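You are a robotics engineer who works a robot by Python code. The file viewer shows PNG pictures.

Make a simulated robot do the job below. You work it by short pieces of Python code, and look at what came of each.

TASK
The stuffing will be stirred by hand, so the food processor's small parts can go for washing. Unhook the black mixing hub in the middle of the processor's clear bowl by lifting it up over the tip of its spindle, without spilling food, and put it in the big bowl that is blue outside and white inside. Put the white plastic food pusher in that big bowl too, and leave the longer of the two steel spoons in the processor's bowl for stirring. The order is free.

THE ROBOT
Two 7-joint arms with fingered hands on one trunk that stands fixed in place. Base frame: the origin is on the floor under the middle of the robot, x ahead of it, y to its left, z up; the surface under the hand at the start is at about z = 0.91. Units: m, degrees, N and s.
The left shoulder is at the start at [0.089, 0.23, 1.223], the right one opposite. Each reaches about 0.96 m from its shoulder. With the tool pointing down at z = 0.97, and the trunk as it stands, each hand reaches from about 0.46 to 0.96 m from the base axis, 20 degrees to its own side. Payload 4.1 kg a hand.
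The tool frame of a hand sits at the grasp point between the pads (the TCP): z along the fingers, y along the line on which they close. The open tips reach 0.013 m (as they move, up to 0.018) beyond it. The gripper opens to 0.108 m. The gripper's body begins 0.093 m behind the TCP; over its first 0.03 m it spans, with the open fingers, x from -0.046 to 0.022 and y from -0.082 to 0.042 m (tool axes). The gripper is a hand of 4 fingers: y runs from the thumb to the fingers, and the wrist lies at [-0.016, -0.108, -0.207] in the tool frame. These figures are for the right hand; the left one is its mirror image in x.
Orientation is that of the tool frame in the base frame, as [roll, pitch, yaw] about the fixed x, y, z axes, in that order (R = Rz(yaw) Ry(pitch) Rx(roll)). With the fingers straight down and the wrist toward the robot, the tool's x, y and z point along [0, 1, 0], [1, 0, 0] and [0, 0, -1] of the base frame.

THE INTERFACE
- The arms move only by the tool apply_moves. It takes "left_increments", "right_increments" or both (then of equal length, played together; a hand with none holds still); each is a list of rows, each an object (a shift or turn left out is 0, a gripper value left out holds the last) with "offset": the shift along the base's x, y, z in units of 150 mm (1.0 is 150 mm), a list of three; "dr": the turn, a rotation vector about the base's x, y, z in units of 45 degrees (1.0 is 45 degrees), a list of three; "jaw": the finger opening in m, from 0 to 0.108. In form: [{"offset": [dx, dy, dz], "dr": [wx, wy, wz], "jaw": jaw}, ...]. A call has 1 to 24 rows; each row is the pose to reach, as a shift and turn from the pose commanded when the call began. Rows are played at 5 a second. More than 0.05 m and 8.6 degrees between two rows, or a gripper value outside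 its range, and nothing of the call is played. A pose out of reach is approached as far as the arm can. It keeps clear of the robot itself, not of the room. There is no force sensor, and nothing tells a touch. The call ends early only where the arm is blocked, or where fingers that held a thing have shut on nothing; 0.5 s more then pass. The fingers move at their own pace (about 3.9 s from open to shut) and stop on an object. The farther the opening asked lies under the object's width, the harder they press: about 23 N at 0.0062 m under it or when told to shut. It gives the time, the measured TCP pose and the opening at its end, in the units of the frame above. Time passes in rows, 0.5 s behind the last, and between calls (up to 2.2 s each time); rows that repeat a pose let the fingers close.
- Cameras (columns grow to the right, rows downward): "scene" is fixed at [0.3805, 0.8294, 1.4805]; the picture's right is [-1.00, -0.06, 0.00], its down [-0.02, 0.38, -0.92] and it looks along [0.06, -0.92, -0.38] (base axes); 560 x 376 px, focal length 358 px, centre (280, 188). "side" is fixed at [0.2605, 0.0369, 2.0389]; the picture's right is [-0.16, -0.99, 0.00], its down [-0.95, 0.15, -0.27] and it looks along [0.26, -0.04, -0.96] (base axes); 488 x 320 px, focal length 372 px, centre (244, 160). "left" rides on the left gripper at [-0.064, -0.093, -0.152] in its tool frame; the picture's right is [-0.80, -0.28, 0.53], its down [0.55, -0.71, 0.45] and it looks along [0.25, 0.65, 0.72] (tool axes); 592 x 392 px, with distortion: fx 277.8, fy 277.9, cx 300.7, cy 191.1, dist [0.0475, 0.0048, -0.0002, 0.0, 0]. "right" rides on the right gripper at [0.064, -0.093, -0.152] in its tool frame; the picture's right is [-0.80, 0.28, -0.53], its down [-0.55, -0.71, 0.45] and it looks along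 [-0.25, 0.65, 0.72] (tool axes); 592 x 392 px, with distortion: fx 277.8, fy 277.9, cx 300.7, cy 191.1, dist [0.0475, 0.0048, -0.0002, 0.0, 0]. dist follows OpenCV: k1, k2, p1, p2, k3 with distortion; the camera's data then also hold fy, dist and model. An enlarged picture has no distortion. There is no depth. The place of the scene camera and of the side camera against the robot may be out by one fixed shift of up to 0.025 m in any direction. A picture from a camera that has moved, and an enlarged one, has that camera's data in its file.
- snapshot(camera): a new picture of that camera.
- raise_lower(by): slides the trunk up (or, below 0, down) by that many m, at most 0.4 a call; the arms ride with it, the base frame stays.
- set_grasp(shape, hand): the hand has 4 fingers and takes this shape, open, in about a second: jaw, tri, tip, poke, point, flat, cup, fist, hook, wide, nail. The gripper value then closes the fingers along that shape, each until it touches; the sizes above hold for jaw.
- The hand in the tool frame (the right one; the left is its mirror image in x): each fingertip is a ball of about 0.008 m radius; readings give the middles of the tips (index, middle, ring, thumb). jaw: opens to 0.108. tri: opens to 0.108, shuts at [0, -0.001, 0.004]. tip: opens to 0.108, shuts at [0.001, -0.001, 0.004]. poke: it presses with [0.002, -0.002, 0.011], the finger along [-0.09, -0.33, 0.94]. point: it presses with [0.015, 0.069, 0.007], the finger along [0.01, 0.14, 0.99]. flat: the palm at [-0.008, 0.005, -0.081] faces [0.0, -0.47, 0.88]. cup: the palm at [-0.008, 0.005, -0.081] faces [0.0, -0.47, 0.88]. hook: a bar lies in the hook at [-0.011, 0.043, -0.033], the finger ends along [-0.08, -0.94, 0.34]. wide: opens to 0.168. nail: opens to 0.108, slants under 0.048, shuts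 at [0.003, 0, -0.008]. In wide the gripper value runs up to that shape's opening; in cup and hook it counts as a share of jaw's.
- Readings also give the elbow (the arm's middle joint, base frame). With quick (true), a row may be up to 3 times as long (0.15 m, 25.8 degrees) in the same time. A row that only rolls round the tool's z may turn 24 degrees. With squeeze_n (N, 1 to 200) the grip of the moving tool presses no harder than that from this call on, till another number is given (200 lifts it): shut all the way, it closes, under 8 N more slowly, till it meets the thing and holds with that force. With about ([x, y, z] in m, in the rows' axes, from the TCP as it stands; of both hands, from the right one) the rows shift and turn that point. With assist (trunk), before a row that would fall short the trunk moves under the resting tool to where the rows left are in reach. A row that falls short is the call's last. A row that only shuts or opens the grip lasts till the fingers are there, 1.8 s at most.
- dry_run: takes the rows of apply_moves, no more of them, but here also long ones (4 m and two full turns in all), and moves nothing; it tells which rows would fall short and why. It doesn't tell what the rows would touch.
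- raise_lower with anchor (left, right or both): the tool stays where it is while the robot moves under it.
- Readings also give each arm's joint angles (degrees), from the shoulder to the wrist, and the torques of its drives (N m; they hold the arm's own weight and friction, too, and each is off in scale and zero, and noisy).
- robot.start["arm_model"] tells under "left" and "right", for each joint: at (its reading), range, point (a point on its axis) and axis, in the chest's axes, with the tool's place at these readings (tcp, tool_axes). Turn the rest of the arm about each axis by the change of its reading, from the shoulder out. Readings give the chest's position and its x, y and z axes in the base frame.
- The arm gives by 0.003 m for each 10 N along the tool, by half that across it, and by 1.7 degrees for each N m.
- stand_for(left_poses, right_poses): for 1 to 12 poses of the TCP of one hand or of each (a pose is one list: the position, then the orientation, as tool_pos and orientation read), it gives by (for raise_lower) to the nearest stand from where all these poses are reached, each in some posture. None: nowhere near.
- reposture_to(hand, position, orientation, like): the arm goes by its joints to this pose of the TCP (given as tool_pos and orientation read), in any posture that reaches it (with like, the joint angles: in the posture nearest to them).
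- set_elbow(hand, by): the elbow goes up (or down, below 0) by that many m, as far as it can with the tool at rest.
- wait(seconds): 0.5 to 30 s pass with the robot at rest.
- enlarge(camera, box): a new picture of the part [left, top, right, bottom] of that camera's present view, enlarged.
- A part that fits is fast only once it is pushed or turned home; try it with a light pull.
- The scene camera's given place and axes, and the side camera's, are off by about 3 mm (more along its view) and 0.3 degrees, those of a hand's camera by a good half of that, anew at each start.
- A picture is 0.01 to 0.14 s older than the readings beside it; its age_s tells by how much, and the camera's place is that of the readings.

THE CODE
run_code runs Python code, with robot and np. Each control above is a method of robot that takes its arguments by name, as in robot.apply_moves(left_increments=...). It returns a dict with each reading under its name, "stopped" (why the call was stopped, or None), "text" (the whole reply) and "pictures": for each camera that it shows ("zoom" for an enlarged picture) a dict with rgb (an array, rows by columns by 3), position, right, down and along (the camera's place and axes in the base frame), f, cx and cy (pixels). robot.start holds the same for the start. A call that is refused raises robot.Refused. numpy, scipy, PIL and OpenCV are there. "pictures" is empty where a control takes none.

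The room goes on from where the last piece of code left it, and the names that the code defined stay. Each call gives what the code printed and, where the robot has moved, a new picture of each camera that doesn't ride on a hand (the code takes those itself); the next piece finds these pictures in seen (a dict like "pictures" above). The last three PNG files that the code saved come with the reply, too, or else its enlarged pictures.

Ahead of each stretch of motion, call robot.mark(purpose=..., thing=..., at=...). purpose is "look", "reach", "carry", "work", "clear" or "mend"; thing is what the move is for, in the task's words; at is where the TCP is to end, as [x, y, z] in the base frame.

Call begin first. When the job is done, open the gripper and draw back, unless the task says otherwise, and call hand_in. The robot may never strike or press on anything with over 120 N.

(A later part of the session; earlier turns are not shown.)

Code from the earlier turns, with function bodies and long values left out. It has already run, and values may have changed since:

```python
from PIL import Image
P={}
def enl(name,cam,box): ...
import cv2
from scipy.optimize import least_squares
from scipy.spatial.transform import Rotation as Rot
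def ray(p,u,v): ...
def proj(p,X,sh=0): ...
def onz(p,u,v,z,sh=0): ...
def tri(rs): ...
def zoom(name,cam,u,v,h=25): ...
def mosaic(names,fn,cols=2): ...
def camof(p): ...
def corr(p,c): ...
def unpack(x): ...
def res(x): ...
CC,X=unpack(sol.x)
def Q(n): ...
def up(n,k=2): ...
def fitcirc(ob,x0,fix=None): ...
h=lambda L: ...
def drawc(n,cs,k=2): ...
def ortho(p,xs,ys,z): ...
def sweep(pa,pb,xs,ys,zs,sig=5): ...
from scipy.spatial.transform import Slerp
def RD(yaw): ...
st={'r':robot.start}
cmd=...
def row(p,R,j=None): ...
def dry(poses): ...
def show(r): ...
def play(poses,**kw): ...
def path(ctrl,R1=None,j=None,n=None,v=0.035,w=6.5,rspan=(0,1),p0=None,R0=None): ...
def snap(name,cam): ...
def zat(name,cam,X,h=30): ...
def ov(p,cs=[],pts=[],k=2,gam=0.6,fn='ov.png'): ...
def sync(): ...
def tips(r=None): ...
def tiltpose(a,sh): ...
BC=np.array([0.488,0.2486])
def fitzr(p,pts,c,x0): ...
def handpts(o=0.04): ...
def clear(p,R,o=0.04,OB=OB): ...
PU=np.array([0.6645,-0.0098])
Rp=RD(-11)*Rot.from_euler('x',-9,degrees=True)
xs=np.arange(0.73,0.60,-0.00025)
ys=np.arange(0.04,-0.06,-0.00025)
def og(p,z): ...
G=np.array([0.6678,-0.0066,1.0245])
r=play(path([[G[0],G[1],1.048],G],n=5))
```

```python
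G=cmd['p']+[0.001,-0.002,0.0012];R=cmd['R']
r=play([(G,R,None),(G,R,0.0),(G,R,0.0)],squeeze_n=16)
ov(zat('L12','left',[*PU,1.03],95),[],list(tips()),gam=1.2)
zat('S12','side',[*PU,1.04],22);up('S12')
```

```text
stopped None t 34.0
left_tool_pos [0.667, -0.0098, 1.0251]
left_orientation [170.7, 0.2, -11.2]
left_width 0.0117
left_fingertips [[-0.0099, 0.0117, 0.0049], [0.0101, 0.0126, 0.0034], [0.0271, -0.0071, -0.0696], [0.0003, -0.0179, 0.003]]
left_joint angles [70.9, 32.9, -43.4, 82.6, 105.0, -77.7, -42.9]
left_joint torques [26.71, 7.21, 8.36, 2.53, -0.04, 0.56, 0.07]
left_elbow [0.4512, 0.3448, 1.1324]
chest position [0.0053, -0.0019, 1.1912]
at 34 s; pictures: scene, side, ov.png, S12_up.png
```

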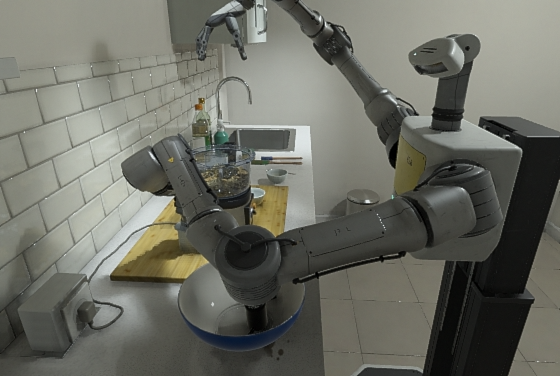

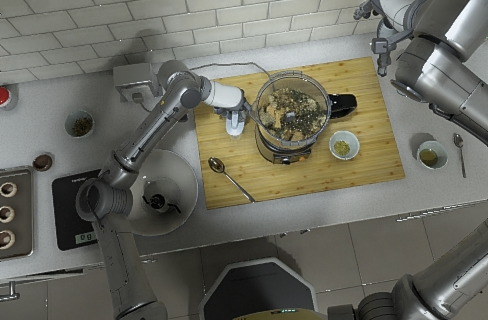

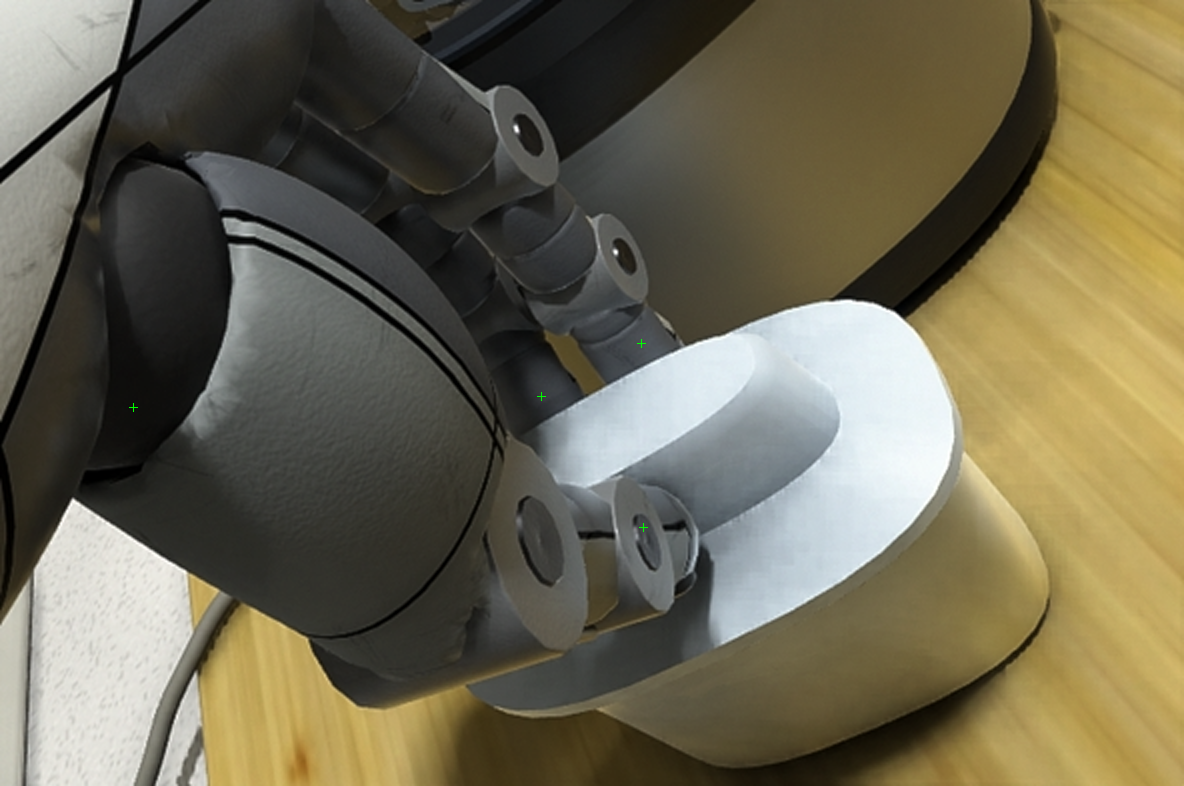

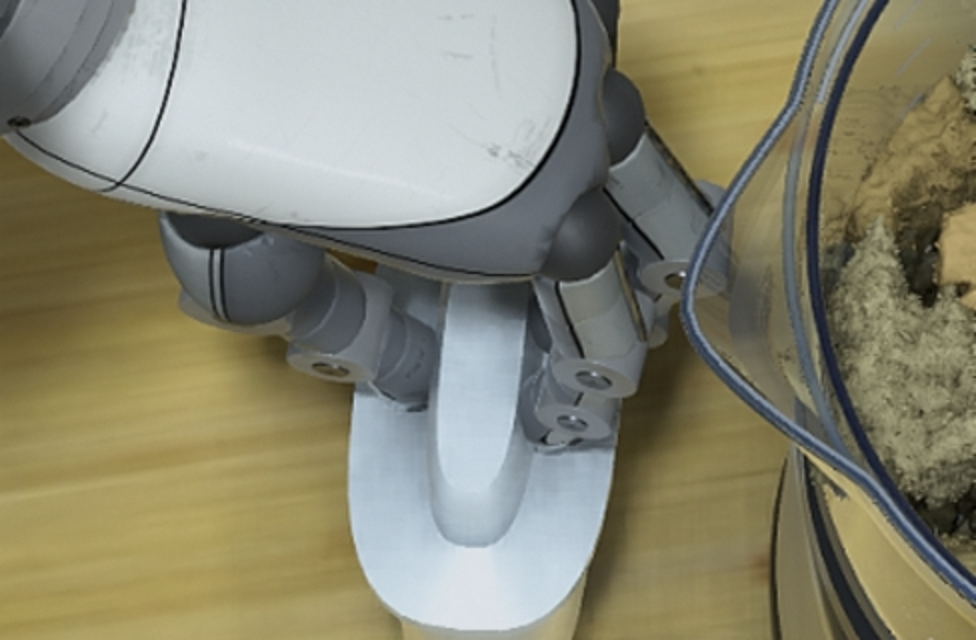

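```python
nn=np.array([0.819,-0.574]);PT=BC+0.026*nn
Rq=RD(55)*Rot.from_euler('x',-9,degrees=True)
p0=cmd['p']
rows=path([p0+[0.002,0.012,0.05],[0.63,0.09,1.15],[*(PT+0.004*nn),1.16],[*(PT+0.004*nn),1.095]],Rq,n=17,rspan=(0.2,0.9))
for q in rows: print(q[0],round(clear(q[0],q[1],0.016),3),round(np.linalg.norm(q[0][:2]-BC),3))
d=dry(rows)
if 'every row is in reach' in d['text']:
    robot.mark(purpose='carry',thing='white plastic food pusher',at=[*PT,1.017])
    r=play(rows)
    ov(zat('L13','left',[*BC,1.0],120),[],[],gam=0.9)
    zat('S13','side',[*BC,1.0],45);zat('C13','scene',[*BC,1.02],65);up('C13');up('S13')
```

```text
[ 0.6689 -0.0072  1.031 ] 0.021 0.313
[ 0.6688 -0.0035  1.0427] 0.026 0.31
[0.6673 0.0041 1.0601] 0.031 0.303
[0.663  0.0175 1.0817] 0.036 0.29
[0.6554 0.0359 1.1029] 0.043 0.271
[0.6455 0.0565 1.1206] 0.056 0.248
[0.6325 0.0787 1.1341] 0.075 0.223
[0.6172 0.1014 1.1436] 0.097 0.196
[0.6004 0.1242 1.1499] 0.12 0.168
[0.5826 0.1468 1.1537] 0.145 0.139
[0.5642 0.1692 1.1554] 0.17 0.11
[0.5457 0.1914 1.1532] 0.196 0.081
[0.5283 0.2124 1.1436] 0.22 0.054
[0.5174 0.2256 1.1264] 0.235 0.037
[0.5135 0.2303 1.1099] 0.241 0.031
[0.5126 0.2313 1.0991] 0.243 0.03
[0.5126 0.2314 1.095 ] 0.243 0.03
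every row is in reach
left fingertips at the last pose, as now bent (base frame): [[0.516, 0.215, 1.092], [0.528, 0.231, 1.093], [0.512, 0.263, 1.161], [0.497, 0.24, 1.089]]
stopped None t 37.9
left_tool_pos [0.5122, 0.2323, 1.0948]
left_orientation [170.7, 0.3, 55.1]
left_width 0.0109
left_fingertips [[-0.0105, 0.0112, 0.0046], [0.0091, 0.013, 0.0035], [0.0262, -0.0054, -0.0707], [-0.0003, -0.0169, 0.0028]]
left_joint angles [33.1, 59.8, -4.9, 144.4, 70.9, -88.0, 33.5]
left_joint torques [14.89, 12.28, 6.69, 0.03, -1.11, 0.85, 0.09]
left_elbow [0.2634, 0.5492, 1.0631]
chest position [0.0041, 0.0002, 1.1918]
at 38 s; pictures: scene, side, ov.png, C13_up.png, S13_up.png
```

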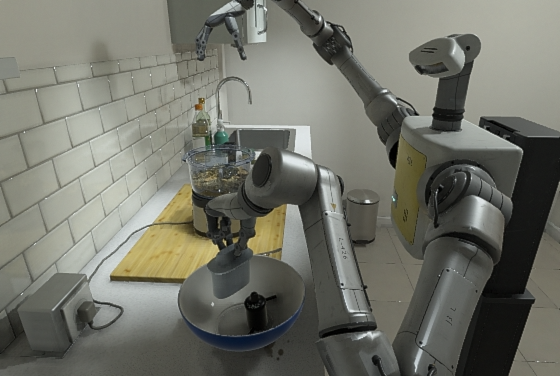

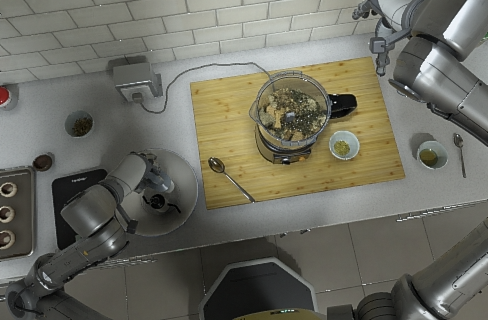

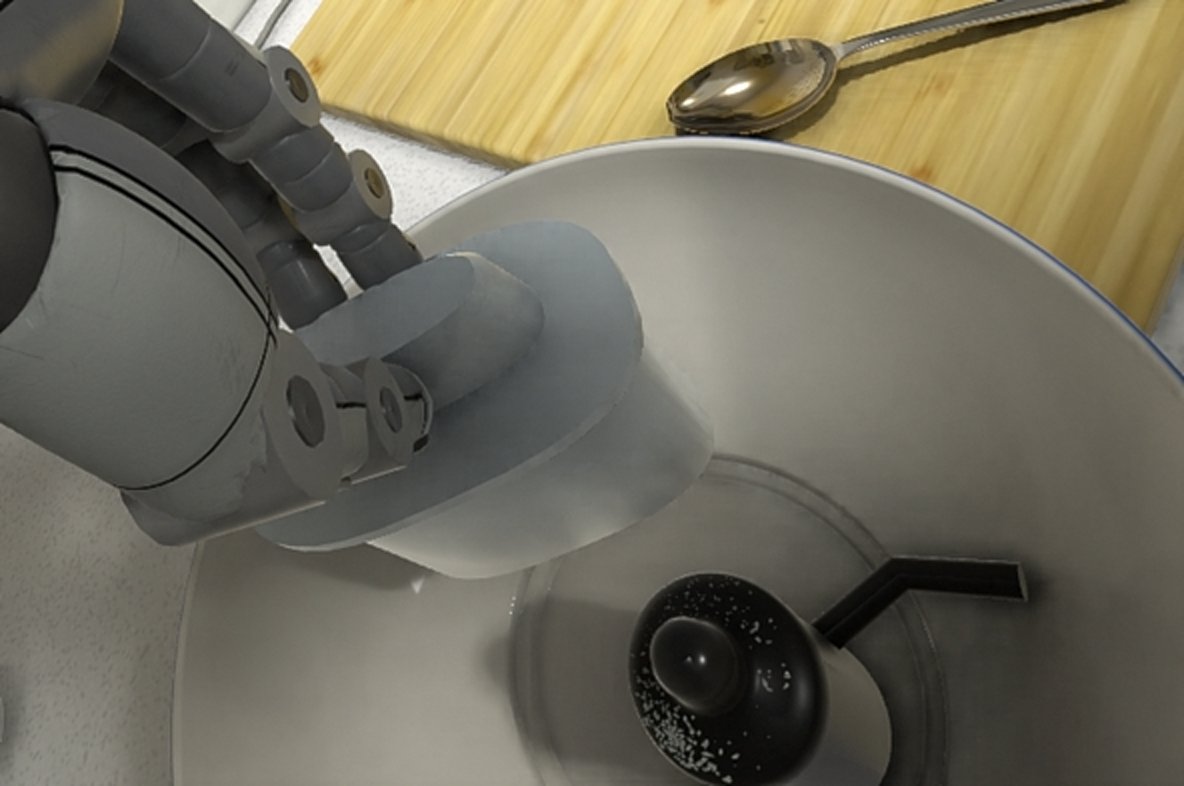

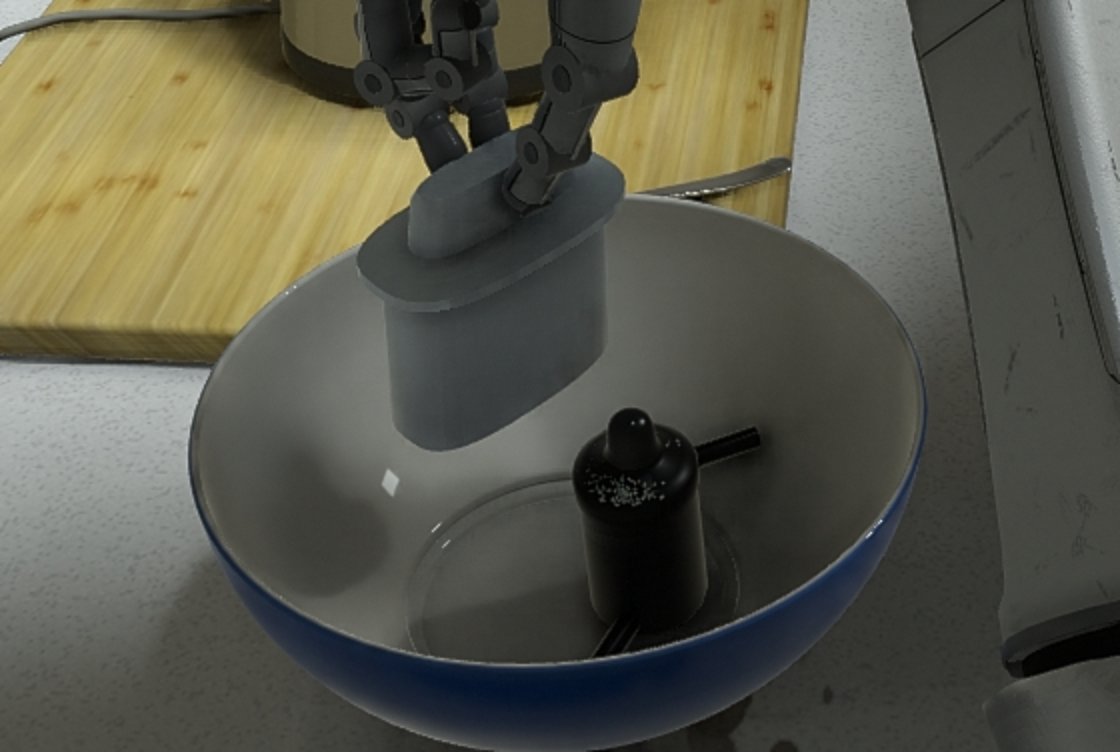

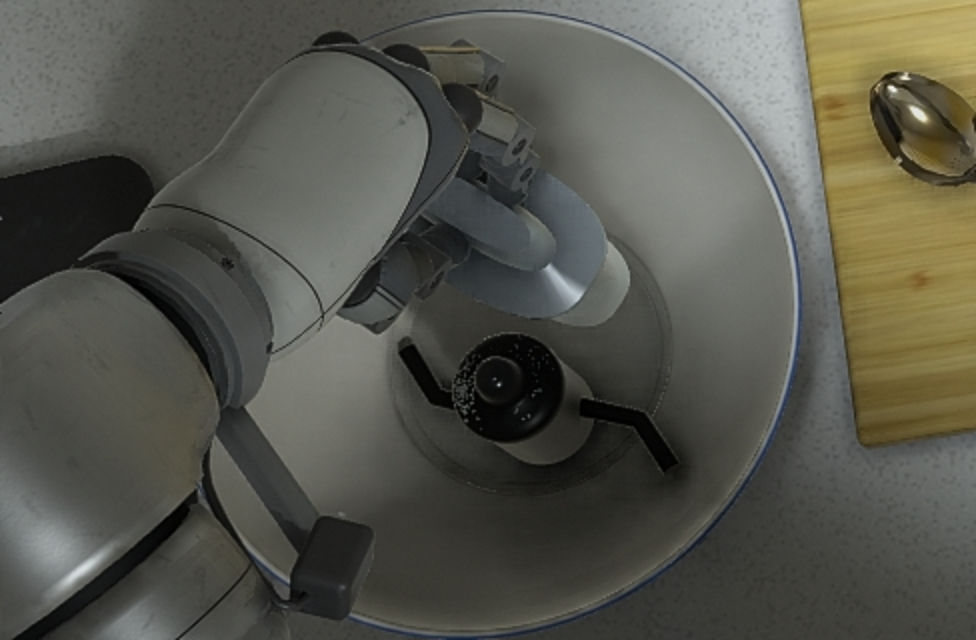

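```python
print('knob',tri([ray(Q('C13'),629/2,428/2),ray(Q('S13'),496/2,377/2)]),tri([ray(Q('C13'),629/2,428/2),ray(P['L13'],684/2,657/2)]))
print('handle end',tri([ray(Q('S13'),527/2,247/2),ray(P['L13'],468/2,256/2)]))
sd=corr(seen['side'],CC['side']);print('counter edge',onz(sd,244,240,0.91),onz(sd,30,274,0.91))
def se(a,b,n=3.2,N=48):
    t=np.linspace(0,2*np.pi,N);return np.c_[a*np.sign(np.cos(t))*np.abs(np.cos(t))**(2/n),b*np.sign(np.sin(t))*np.abs(np.sin(t))**(2/n)]
PM=np.vstack([np.c_[se(0.042,0.0185),np.zeros(48)],np.c_[se(0.0495,0.0275),np.full(48,0.0737)],np.c_[se(0.030,0.0085,2.6),np.full(48,0.096)]])
def ovp(p,W,fn,gam=0.7):
    im=ov(p,fn=None,gam=gam)
    for u,v in proj(p,W)*2: cv2.circle(im,(int(u),int(v)),1,(255,0,0),-1)
    Image.fromarray(im).save(fn)
tp=np.array(r['left_tool_pos'])
W=Rot.from_euler('z',55,degrees=True).apply(PM)+tp+[-0.001,0.001,-0.0908]
ovp(Q('C13'),W,'ov.png');ovp(Q('S13'),W,'ov2.png')
# arm model
am=robot.start['arm_model']['left']
def fk(q):
    Rm=np.eye(3);t=np.zeros(3);pts=[];axs=[]
    for a,pt,ax,q_ in zip(am['at'],am['point'],am['axis'],q):
        pt=np.array(pt);ax=np.array(ax)/np.linalg.norm(ax)
        pts.append(Rm@pt+t);axs.append(Rm@ax)
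        Rj=Rot.from_rotvec(ax*np.radians(q_-a)).as_matrix()
        t=Rm@(pt-Rj@pt)+t;Rm=Rm@Rj
    return Rm@np.array(am['tcp'])+t,Rm@np.array(am['tool_axes']).T,np.array(pts),np.array(axs)
def simq(q,poses,chest):
    q=np.array(q,float);out=[]
    for pz in poses:
        for it in range(30):
            p,Rm,pts,axs=fk(q);e=np.r_[pz[0]-chest-p,Rot.from_matrix(pz[1].as_matrix()@Rm.T).as_rotvec()]
            J=np.vstack([np.cross(axs,p-pts).T,axs.T]);dq=np.degrees(np.linalg.pinv(J)@e);q+=dq*min(1,3/(np.abs(dq).max()+1e-9))
        out.append((q.copy(),fk(q)[2][3]+chest))
    return out
ch=np.array(r['chest position'])
print(fk(r['left_joint angles'])[0]+ch,tp)
Rq2=RD(49)*Rot.from_euler('x',-9,degrees=True)
rows=path([[*PT,1.017]],Rq2,n=8)
for q,e in simq(r['left_joint angles'],rows,ch): print(q.round(0),e)
d=dry(rows)
```

```text
knob (array([0.4656, 0.2485, 1.    ]), [np.float64(0.0003477590248061186), np.float64(0.0003477590248062901)]) (array([0.4657, 0.2508, 1.002 ]), [np.float64(0.00011111069812915252), np.float64(0.00011111069812918235)])
handle end (array([0.4905, 0.2122, 1.1015]), [np.float64(0.0008683087760440129), np.float64(0.0008683087760440776)])
counter edge [0.3237 0.0226 0.91  ] [0.3272 0.645  0.91  ]
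[0.5089 0.2335 1.0986] [0.5122 0.2323 1.0948]
[ 33.  59.  -6. 144.  70. -88.  33.] [0.2646 0.5469 1.0577]
[ 31.  59.  -6. 144.  69. -87.  31.] [0.2583 0.5468 1.0496]
[ 29.  58.  -7. 144.  68. -86.  29.] [0.2513 0.5464 1.0409]
[ 28.  58.  -7. 144.  67. -84.  27.] [0.2442 0.5459 1.0325]
[ 26.  57.  -7. 143.  66. -83.  25.] [0.237  0.5453 1.0245]
[ 24.  57.  -8. 143.  65. -82.  23.] [0.2298 0.5445 1.0168]
[ 23.  56.  -8. 143.  65. -81.  22.] [0.2242 0.5438 1.011 ]
[ 22.  56.  -8. 143.  65. -81.  21.] [0.222  0.5435 1.0089]
every row is in reach
left fingertips at the last pose, as now bent (base frame): [[0.51, 0.218, 1.014], [0.524, 0.231, 1.015], [0.514, 0.264, 1.086], [0.496, 0.243, 1.011]]
at 38 s; pictures: scene, side, ov.png, ov2.png
```

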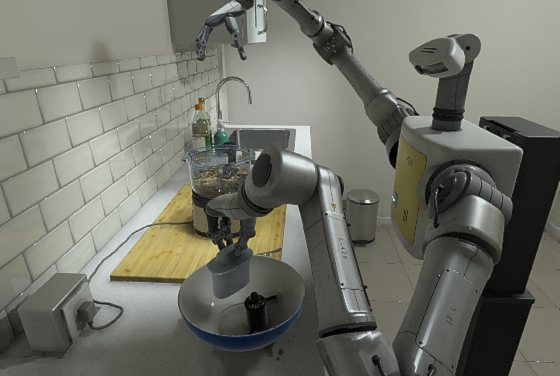

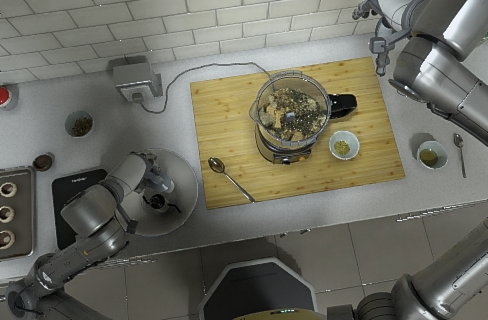

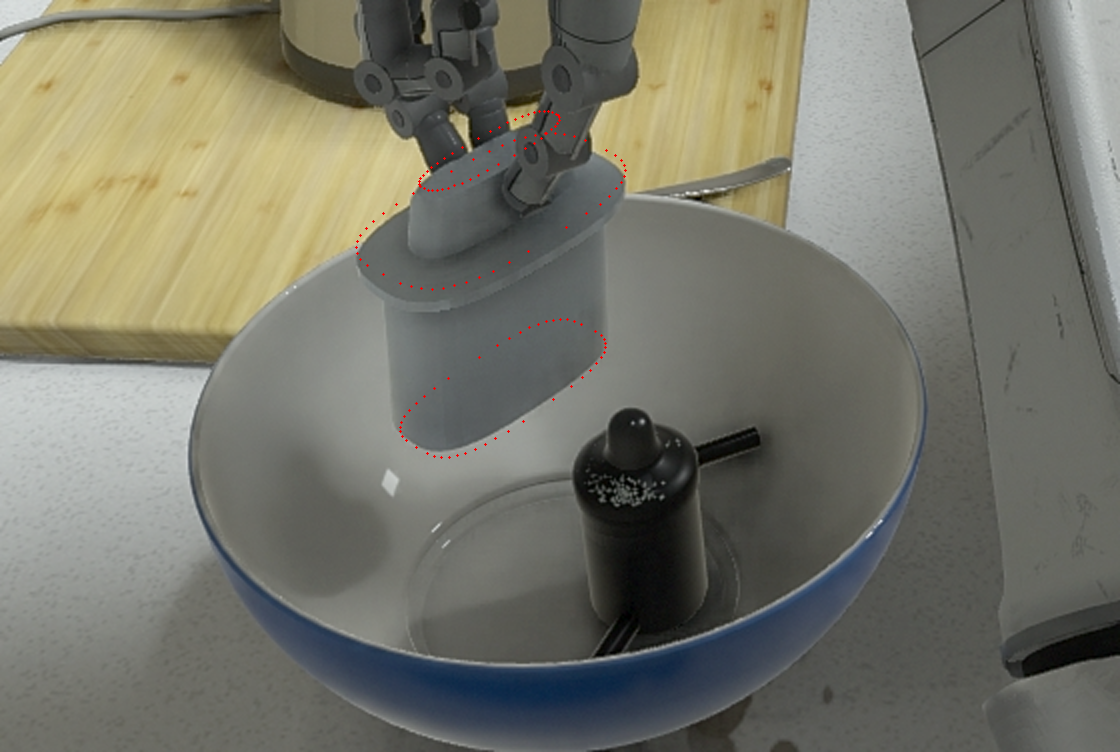

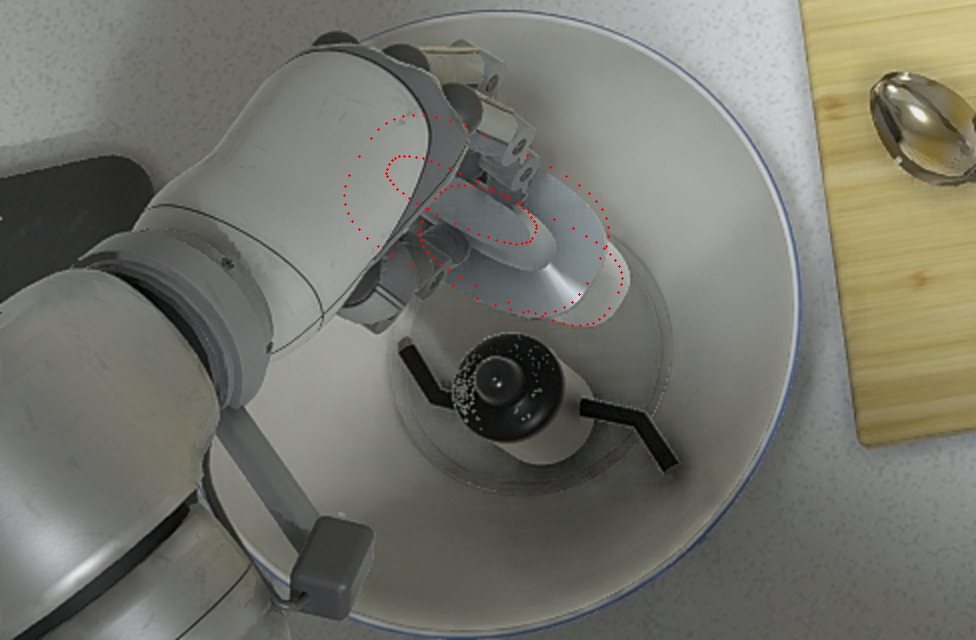

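```python
sync()
Rq2=RD(52)*Rot.from_euler('x',-6,degrees=True)
T=np.array([0.5135,0.2302,1.0185]);p0=cmd['p'].copy()
sl=Slerp([0,1],Rot.concatenate([cmd['R'],Rq2]))
rows=[(np.r_[p0[:2]+(T-p0)[:2]*a,p0[2]+(T-p0)[2]*b],sl(a),None) for a,b in zip([.25,.6,.9,1,1,1,1,1],[.08,.26,.48,.68,.83,.93,.98,1])]
r=play(rows)
ov(zat('L14','left',[*BC,0.98],120),[],[],gam=0.8)
zat('S14','side',[*BC,0.97],36);zat('C14','scene',[*BC,0.98],55);ov(Q('C14'),fn='ov2.png',gam=0.7);ov(Q('S14'),fn='ov3.png',gam=0.7);
```

```text
stopped None t 40.7
left_tool_pos [0.5118, 0.2279, 1.0183]
left_orientation [173.8, 0.0, 52.1]
left_width 0.011
left_fingertips [[-0.0105, 0.0112, 0.0046], [0.0091, 0.013, 0.0035], [0.0262, -0.0054, -0.0707], [0.0003, -0.0179, 0.0021]]
left_joint angles [26.0, 56.7, -11.8, 143.3, 62.9, -83.9, 26.9]
left_joint torques [13.66, 11.74, 6.01, 1.38, -1.18, 0.57, 0.04]
left_elbow [0.2387, 0.5443, 1.0214]
chest position [0.0039, -0.0003, 1.1917]
at 41 s; pictures: scene, side, ov.png, ov2.png, ov3.png
```

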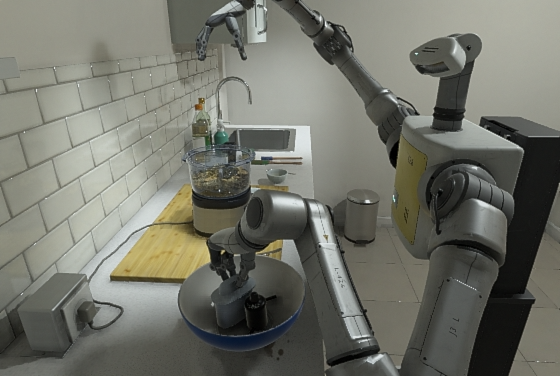

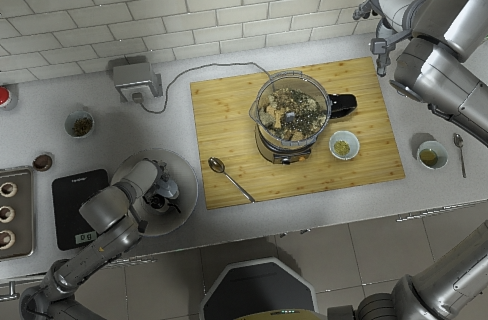

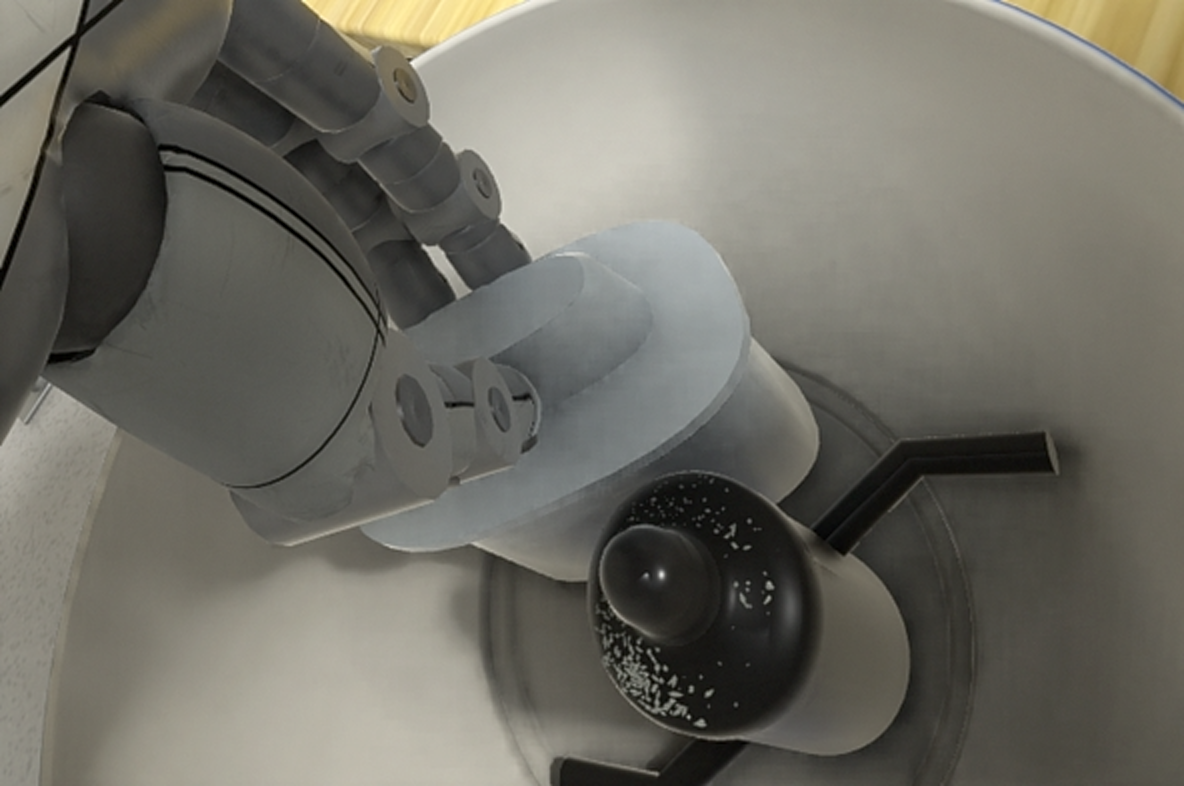

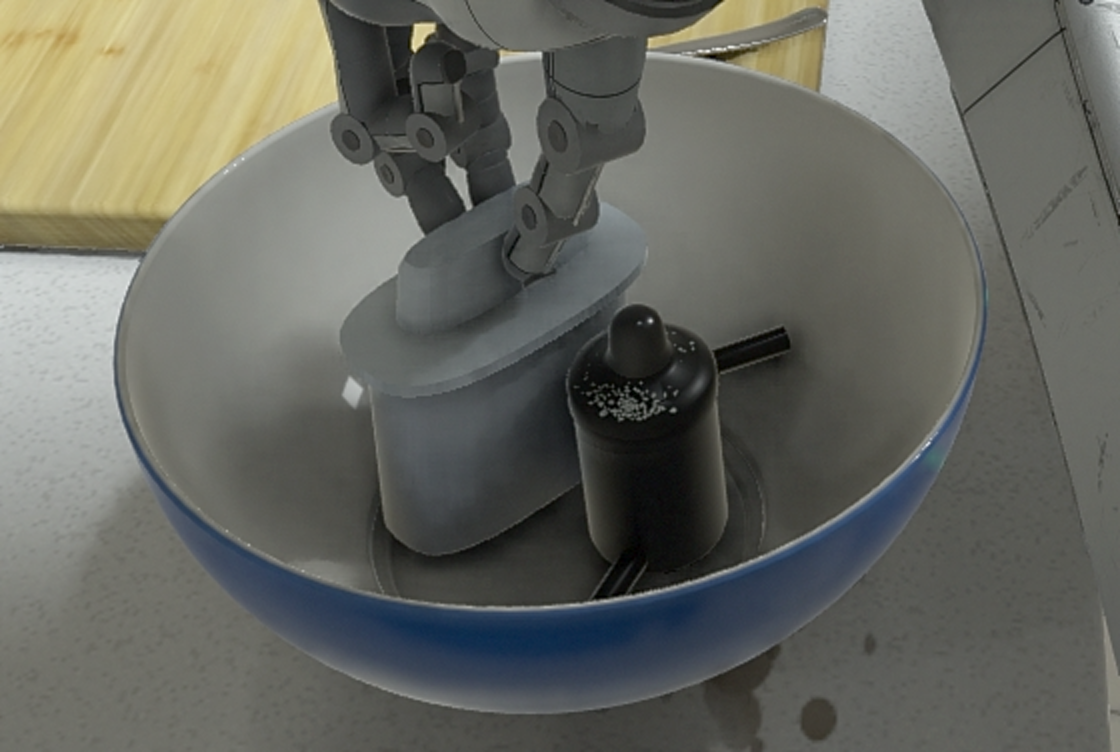

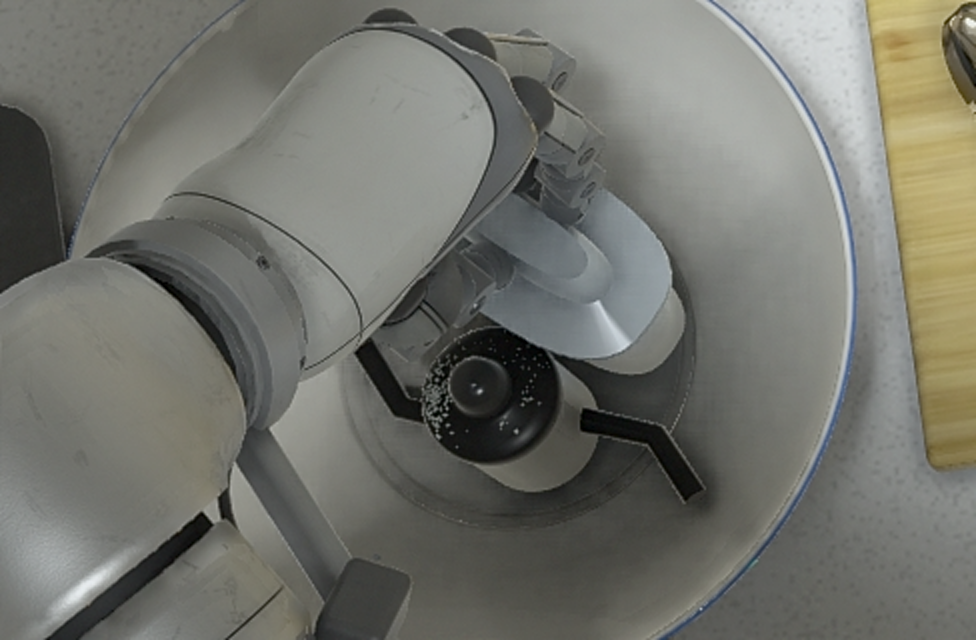

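```python
def fitse(ob,x0,a=0.042,b=0.0185,n=3.2):
    def rr(x):
        o=[];Rz=Rot.from_euler('z',-x[3],degrees=True)
        for p,pts in ob:
            for u,v in pts:
                X=Rz.apply(onz(p,u,v,x[2])-x[:3]);k=(abs(X[0]/a)**n+abs(X[1]/b)**n)**(1/n);o.append((1-1/k)*np.hypot(X[0],X[1]))
        return np.array(o)
    s=least_squares(rr,x0,x_scale=[.001,.001,.001,1]);return s.x,np.abs(s.fun).max()
print(fitse([(Q('C14'),h([(386,525),(405,547),(432,555),(470,547),(520,520),(575,488)])),(Q('S14'),h([(675,288),(685,320),(672,355),(640,374),(600,367)]))],[0.51,0.23,0.927,52]))
print(fitse([(Q('P_c'),[(206,285),(240,300),(300,311),(360,311),(388,300),(395,285)]),(Q('P_s'),[(212,262),(222,283),(248,290),(275,283),(287,255)])],[0.664,-0.01,0.934,-11]))
```

```text
(array([ 0.509 ,  0.2277,  0.9256, 45.9778]), np.float64(0.0014785324010000462))
(array([ 0.6638, -0.0079,  0.936 , -9.0543]), np.float64(0.0016511552833425))
at 41 s; pictures: none, as the robot has not moved
```

```python
robot.mark(purpose='clear',thing='white plastic food pusher',at=[0.512,0.228,1.15])
q=cmd['p']+[0,0,-0.0007]
r=play([(q,cmd['R'],0.034),(q,cmd['R'],0.034),(q,cmd['R'],0.034)])
zat('C15','scene',[*BC,0.98],55);zat('L15','left',[*BC,0.98],120);zat('SP15','left',[0.5,0.03,0.94],70);zat('SP15s','side',[0.5,0.03,0.94],30)
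mosaic(['C15','L15','SP15','SP15s'],'mA.png')
zoom('F_r','right',100,285,75);zoom('F_s','side',291,114,32)
xs=np.arange(0.70,0.523,-0.0004);ys=np.arange(-0.06,-0.237,-0.0004)
Z,Sc=sweep(Q('F_r'),Q('F_s'),xs,ys,np.arange(1.06,1.135,0.001),7)
im=cv2.resize(ortho(Q('F_r'),xs,ys,1.105),None,fx=2.4,fy=2.4,interpolation=cv2.INTER_CUBIC)
for i in range(10,len(xs),20):
    for j in range(10,len(ys),20):
        if Sc[i,j]>0.5: cv2.putText(im,'%d'%round((Z[i,j]-1)*1000),(int(j*2.4)-12,int(i*2.4)+4),0,0.45,(255,60,255),1,cv2.LINE_AA)
Image.fromarray(im).save('hm.png')
up('SP15')
ch=np.array(r['chest position'])
for dz in(0,0.1,0.15):
    p0=np.array([0.512,0.228,1.018+dz])
    rows=path([[0.512,0.05,1.1],[0.51,0.036,0.94]],RD(36),n=12,p0=p0)
    o=simq(r['left_joint angles'],rows,ch+[0,0,dz]);print(dz,o[-1][0].round(0),o[-1][1])
```

```text
stopped None t 42.5
left_tool_pos [0.5131, 0.2281, 1.017]
left_orientation [173.8, 0.0, 52.1]
left_width 0.0324
left_fingertips [[-0.0087, 0.0232, 0.0048], [0.0095, 0.0251, 0.0034], [0.0271, -0.0067, -0.0595], [0.0024, -0.0253, 0.0033]]
left_joint angles [25.9, 56.7, -11.8, 143.3, 62.8, -83.8, 26.8]
left_joint torques [13.66, 12.25, 6.61, 1.82, -1.08, 0.76, 0.08]
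left_elbow [0.2372, 0.5422, 1.0226]
chest position [0.0042, -0.0001, 1.1917]
0 [ 42.  36. -44. 134.  49. -86.  28.] [0.3503 0.413  0.9825]
0.1 [ 32.  33. -49. 127.  38. -77.  21.] [0.2979 0.4097 1.0282]
0.15 [ 28.  32. -51. 122.  34. -72.  17.] [0.2733 0.4047 1.0571]
at 43 s; pictures: scene, side, mA.png, hm.png, SP15_up.png
```

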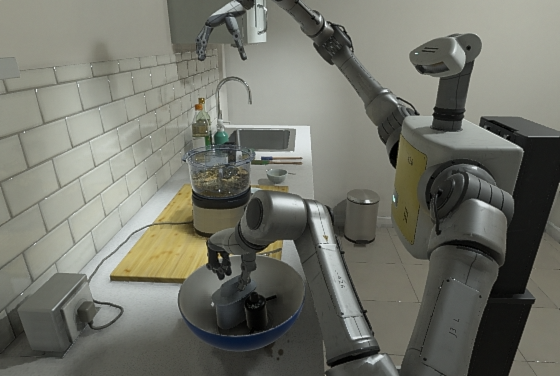

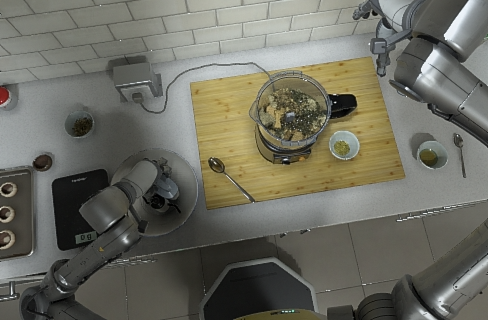

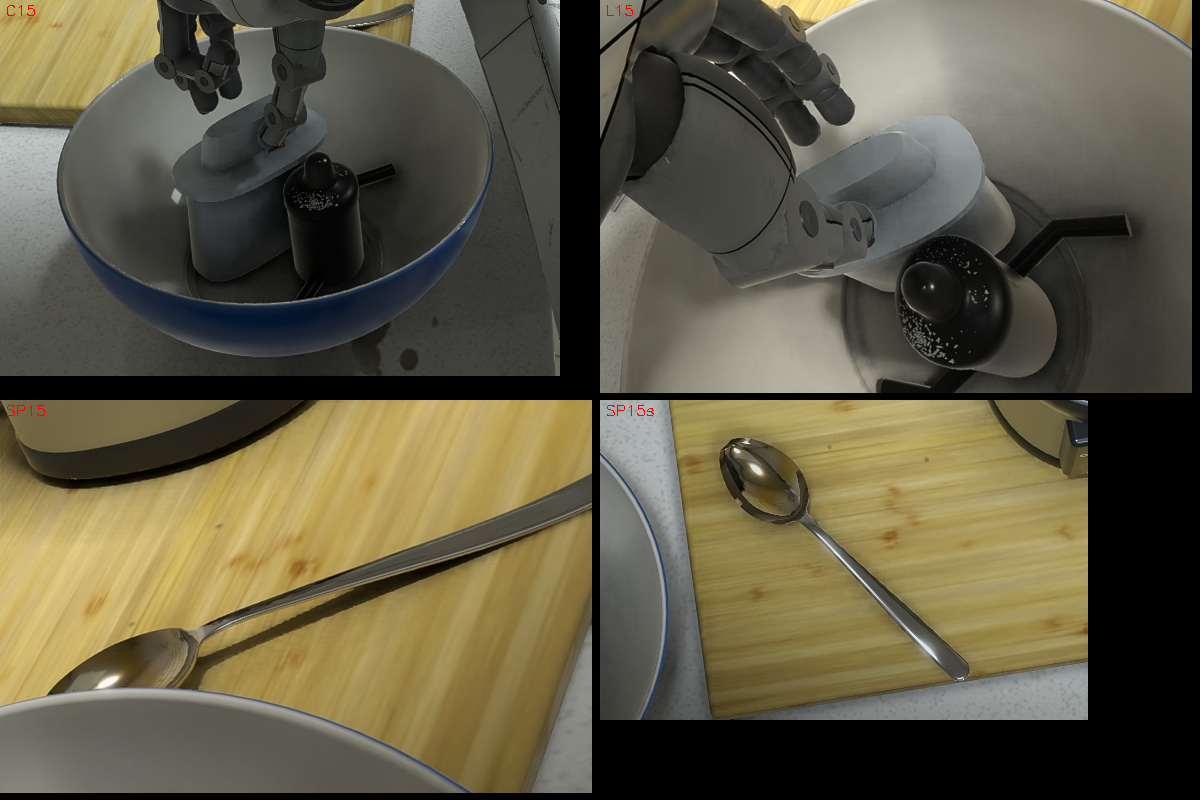

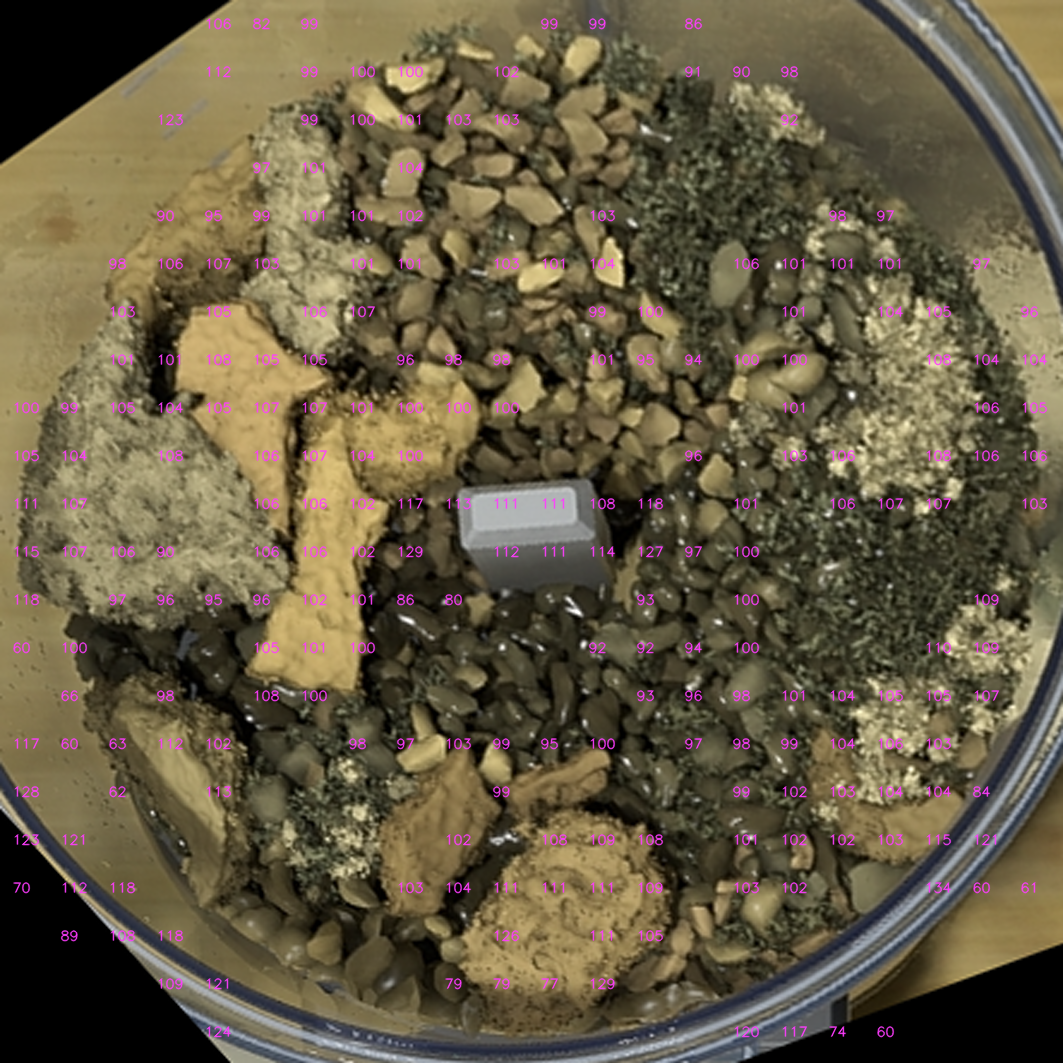

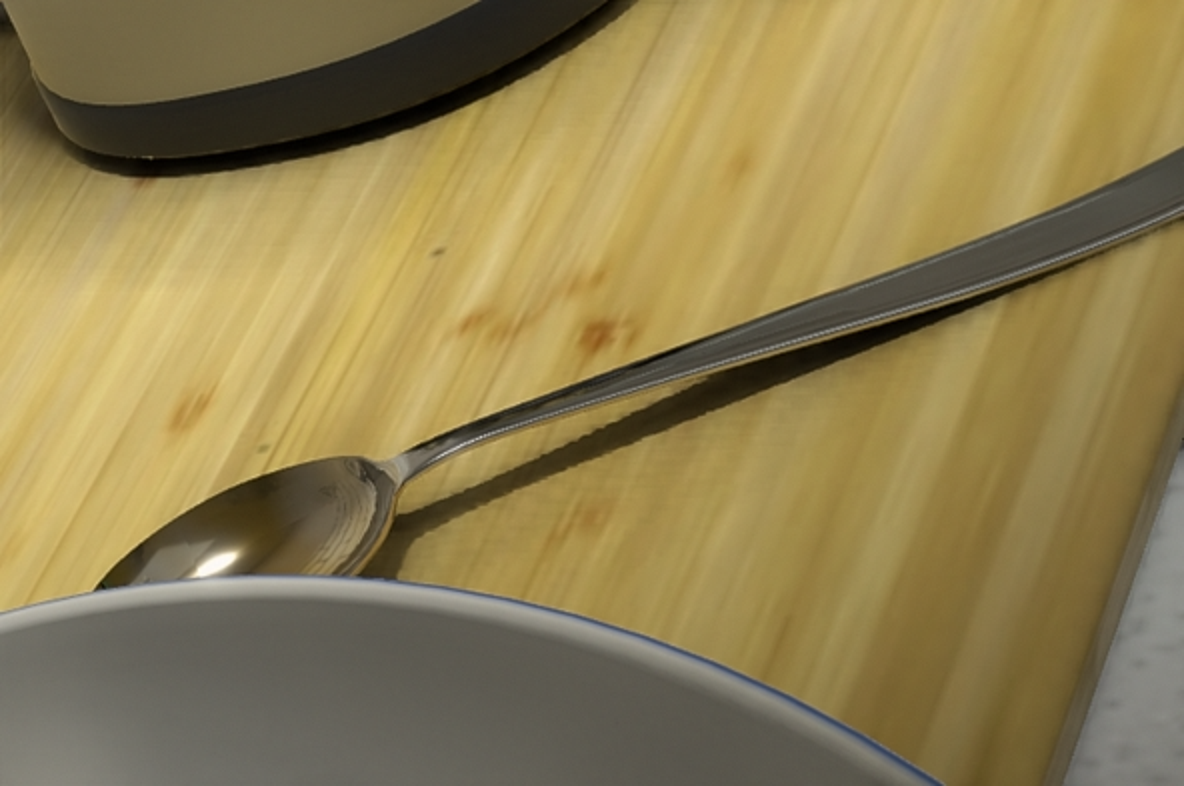

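```python
Ls=P['SP15']
mk=[((437,252),(308,65)),((263,448),(217,51)),((597,338),(275,135)),((190,411),(232,14))]
dd=np.array([onz(Q('s5'),*b,0.9343)-onz(Ls,a[0]/2,a[1]/2,0.9343) for a,b in mk]);print(dd);sh=dd.mean(0)
tipS=np.array([0.5798,0.0859]);endS=np.array([0.4263,-0.0248]);u=(tipS-endS)/np.linalg.norm(tipS-endS);w=np.array([u[1],-u[0]]);print(np.degrees(np.arctan2(u[1],u[0])))
def onplane(p,uu,vv,sh=0,off=0):
    o,d=ray(p,uu,vv);o=o+sh;t=((tipS-o[:2])@w+off)/(d[:2]@w);X=o+t*d;return (tipS-X[:2])@u,X[2]
for a in[(395,468),(420,455),(450,440),(500,419),(560,399),(620,379),(700,353),(800,320),(900,288),(1000,253),(1100,215),(1180,178)]: print(a,np.round(onplane(Ls,a[0]/2,a[1]/2,sh),4))
def strip(p,z,sh=0):
    S,Wd=np.meshgrid(np.arange(-0.005,0.2,0.0002),np.arange(-0.025,0.025,0.0002))
    X=np.c_[tipS[0]-S.ravel()*u[0]+Wd.ravel()*w[0],tipS[1]-S.ravel()*u[1]+Wd.ravel()*w[1],np.full(S.size,z)]
    uv=proj(p,X,sh).astype(np.float32);a=cv2.remap(p['rgb'],uv[:,0].reshape(S.shape),uv[:,1].reshape(S.shape),cv2.INTER_CUBIC)
    for s in np.arange(0,0.2,0.01): cv2.line(a,(int((s+0.005)/0.0002),120),(int((s+0.005)/0.0002),130),(255,0,0),1)
    return a
Image.fromarray(np.vstack([strip(Q('s5'),0.944),strip(Q('S_l'),0.944),strip(P['SP10'],0.944,np.array([-0.0037,-0.0034,0]))])).save('po.png')
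q0=[70.9,32.9,-43.4,82.6,105,-77.7,-42.9]
print(simq(q0,path([[0.63,0.09,1.15],[0.5122,0.2323,1.0948]],Rq,n=15,p0=np.array([0.667,-0.0098,1.0251]),R0=Rp),ch)[-1])
q0=[40.8,74.8,-26.8,127.7,116.6,-76.9,-43.1]
print(simq(q0,path([[0.56,0.16,1.15],[0.6694,-0.0005,1.0626]],Rp,n=15,p0=np.array([0.465,0.2491,0.997]),R0=RD(-11)),ch)[-1])
```

```text
[[ 0.0022 -0.0062 -0.    ]
 [ 0.0039 -0.0046 -0.    ]
 [ 0.0021 -0.0068 -0.    ]
 [ 0.0036 -0.0062 -0.    ]]
35.79811135978776
(395, 468) [0.0628 0.9499]
(420, 455) [0.0673 0.9503]
(450, 440) [0.0725 0.9505]
(500, 419) [0.0808 0.9502]
(560, 399) [0.0903 0.9487]
(620, 379) [0.0996 0.9472]
(700, 353) [0.1116 0.9451]
(800, 320) [0.1261 0.9427]
(900, 288) [0.1401 0.9402]
(1000, 253) [0.1537 0.9384]
(1100, 215) [0.1667 0.9372]
(1180, 178) [0.1767 0.9376]
(array([ 42.9304,  84.907 , -28.7033, 144.3493,  71.6254, -59.5985,  41.296 ]), array([0.2135, 0.5993, 1.208 ]))
(array([ 73.3196,  33.1343, -41.4054,  80.5657, 106.1607, -80.8325, -42.3027]), array([0.456 , 0.3409, 1.1527]))
at 43 s; pictures: po.png
```

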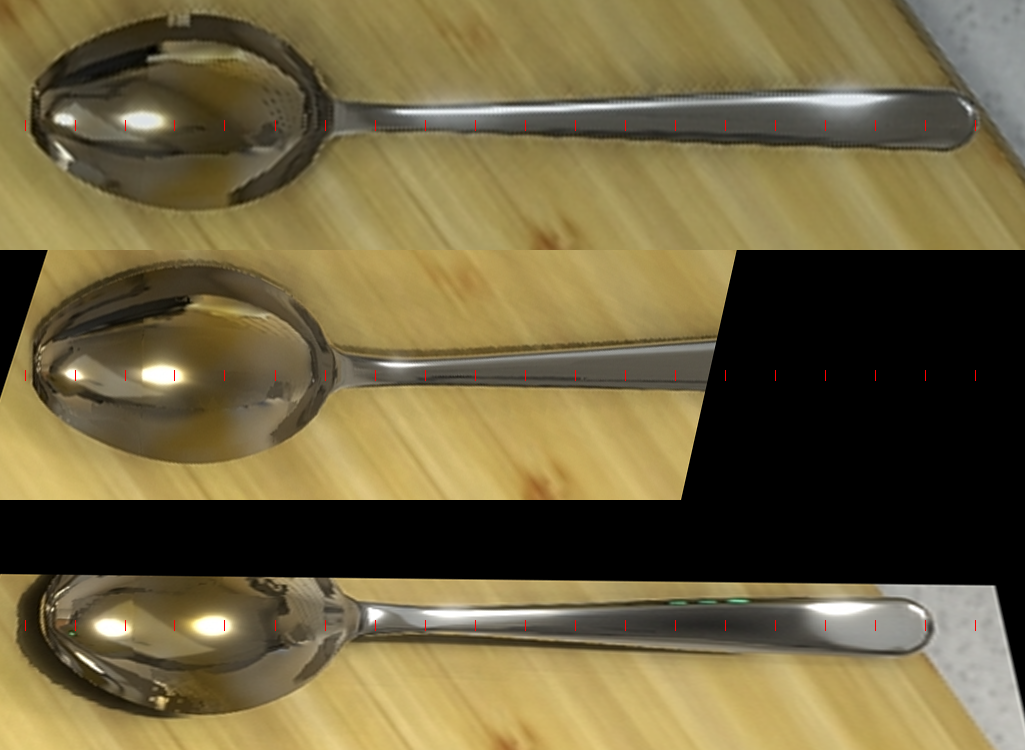

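```python
robot.mark(purpose='clear',thing='white plastic food pusher',at=[0.513,0.228,1.117])
r=robot.raise_lower(by=0.10);st['r']=r;show(r)
SG=tipS-0.094*u-0.001*w;print(SG)
robot.mark(purpose='reach',thing='longer steel spoon',at=[*SG,0.950])
r=robot.set_elbow(hand='left',by=0.14);st['r']=r;show(r)
sync()
ch=np.array(r['chest position'])
rows=path([[SG[0],SG[1]+0.02,1.10],[*SG,0.985]],RD(36),j=0.024,n=11)
for q,e in simq(r['left_joint angles'],rows+[(np.r_[SG,0.95],RD(36))],ch): print(q.round(0),e)
for q in rows: print(q[0],round(clear(q[0],q[1],0.03),3))
d=dry(rows)
zat('C16','scene',[*BC,0.98],55);up('C16')
```

```text
stopped None t 44.3
left_tool_pos [0.5143, 0.2282, 1.116]
left_orientation [173.8, 0.0, 52.1]
left_width 0.0324
left_fingertips [[-0.0087, 0.0232, 0.0048], [0.0095, 0.0251, 0.0034], [0.0271, -0.0067, -0.0595], [0.0024, -0.0253, 0.0033]]
left_joint angles [25.9, 56.1, -11.5, 143.2, 62.8, -84.4, 26.5]
left_joint torques [14.15, 12.28, 6.78, 2.04, -1.01, 0.67, 0.14]
left_elbow [0.2389, 0.5401, 1.1197]
chest position [0.0046, 0.0001, 1.2907]
[0.503  0.0317]
stopped None t 45.5
left_tool_pos [0.515, 0.2286, 1.1179]
left_orientation [173.8, 0.0, 52.1]
left_width 0.0327
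left_fingertips [[-0.0087, 0.0232, 0.0048], [0.0095, 0.0251, 0.0034], [0.0271, -0.0067, -0.0595], [0.0024, -0.0253, 0.0033]]
left_joint angles [34.9, 78.0, -31.8, 143.8, 62.4, -60.5, 36.9]
left_joint torques [12.8, 13.51, 8.07, 0.44, -1.16, 0.73, 0.05]
left_elbow [0.2159, 0.5937, 1.2462]
chest position [0.0042, 0.0011, 1.2925]
[ 37.  76. -33. 143.  62. -62.  37.] [0.2321 0.5889 1.2423]
[ 39.  73. -36. 143.  61. -65.  38.] [0.2503 0.5788 1.2315]
[ 42.  68. -39. 143.  59. -68.  39.] [0.277  0.5609 1.216 ]
[ 45.  63. -43. 143.  56. -71.  41.] [0.3015 0.5407 1.2013]
[ 47.  58. -46. 142.  54. -73.  41.] [0.3225 0.5192 1.1868]
[ 48.  54. -49. 141.  51. -75.  41.] [0.3389 0.4978 1.1718]
[ 48.  50. -52. 139.  49. -75.  41.] [0.3497 0.4781 1.1562]
[ 48.  47. -55. 136.  46. -74.  39.] [0.3545 0.4621 1.1403]
[ 47.  45. -58. 134.  44. -73.  37.] [0.3541 0.4515 1.1257]
[ 46.  44. -59. 132.  43. -72.  36.] [0.3519 0.4473 1.1175]
[ 45.  43. -60. 132.  42. -71.  35.] [0.3508 0.4461 1.1146]
[ 42.  42. -62. 129.  38. -68.  33.] [0.3375 0.4447 1.0954]
[0.5144 0.2201 1.117 ] 0.225
[0.5131 0.201  1.1144] 0.207
[0.5112 0.1719 1.1088] 0.18
[0.5093 0.1435 1.1008] 0.154
[0.5075 0.116  1.0899] 0.133
[0.5059 0.0903 1.0753] 0.116
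[0.5046 0.0676 1.0564] 0.1
[0.5036 0.0494 1.0331] 0.081
[0.5031 0.0376 1.0079] 0.068
[0.503  0.033  0.9913] 0.062
[0.503  0.0317 0.985 ] 0.061
every row is in reach
left fingertips at the last pose, as now bent (base frame): [[0.508, 0.006, 0.98], [0.524, 0.016, 0.981], [0.519, 0.053, 1.045], [0.488, 0.052, 0.982]]
at 46 s; pictures: scene, side, C16_up.png
```

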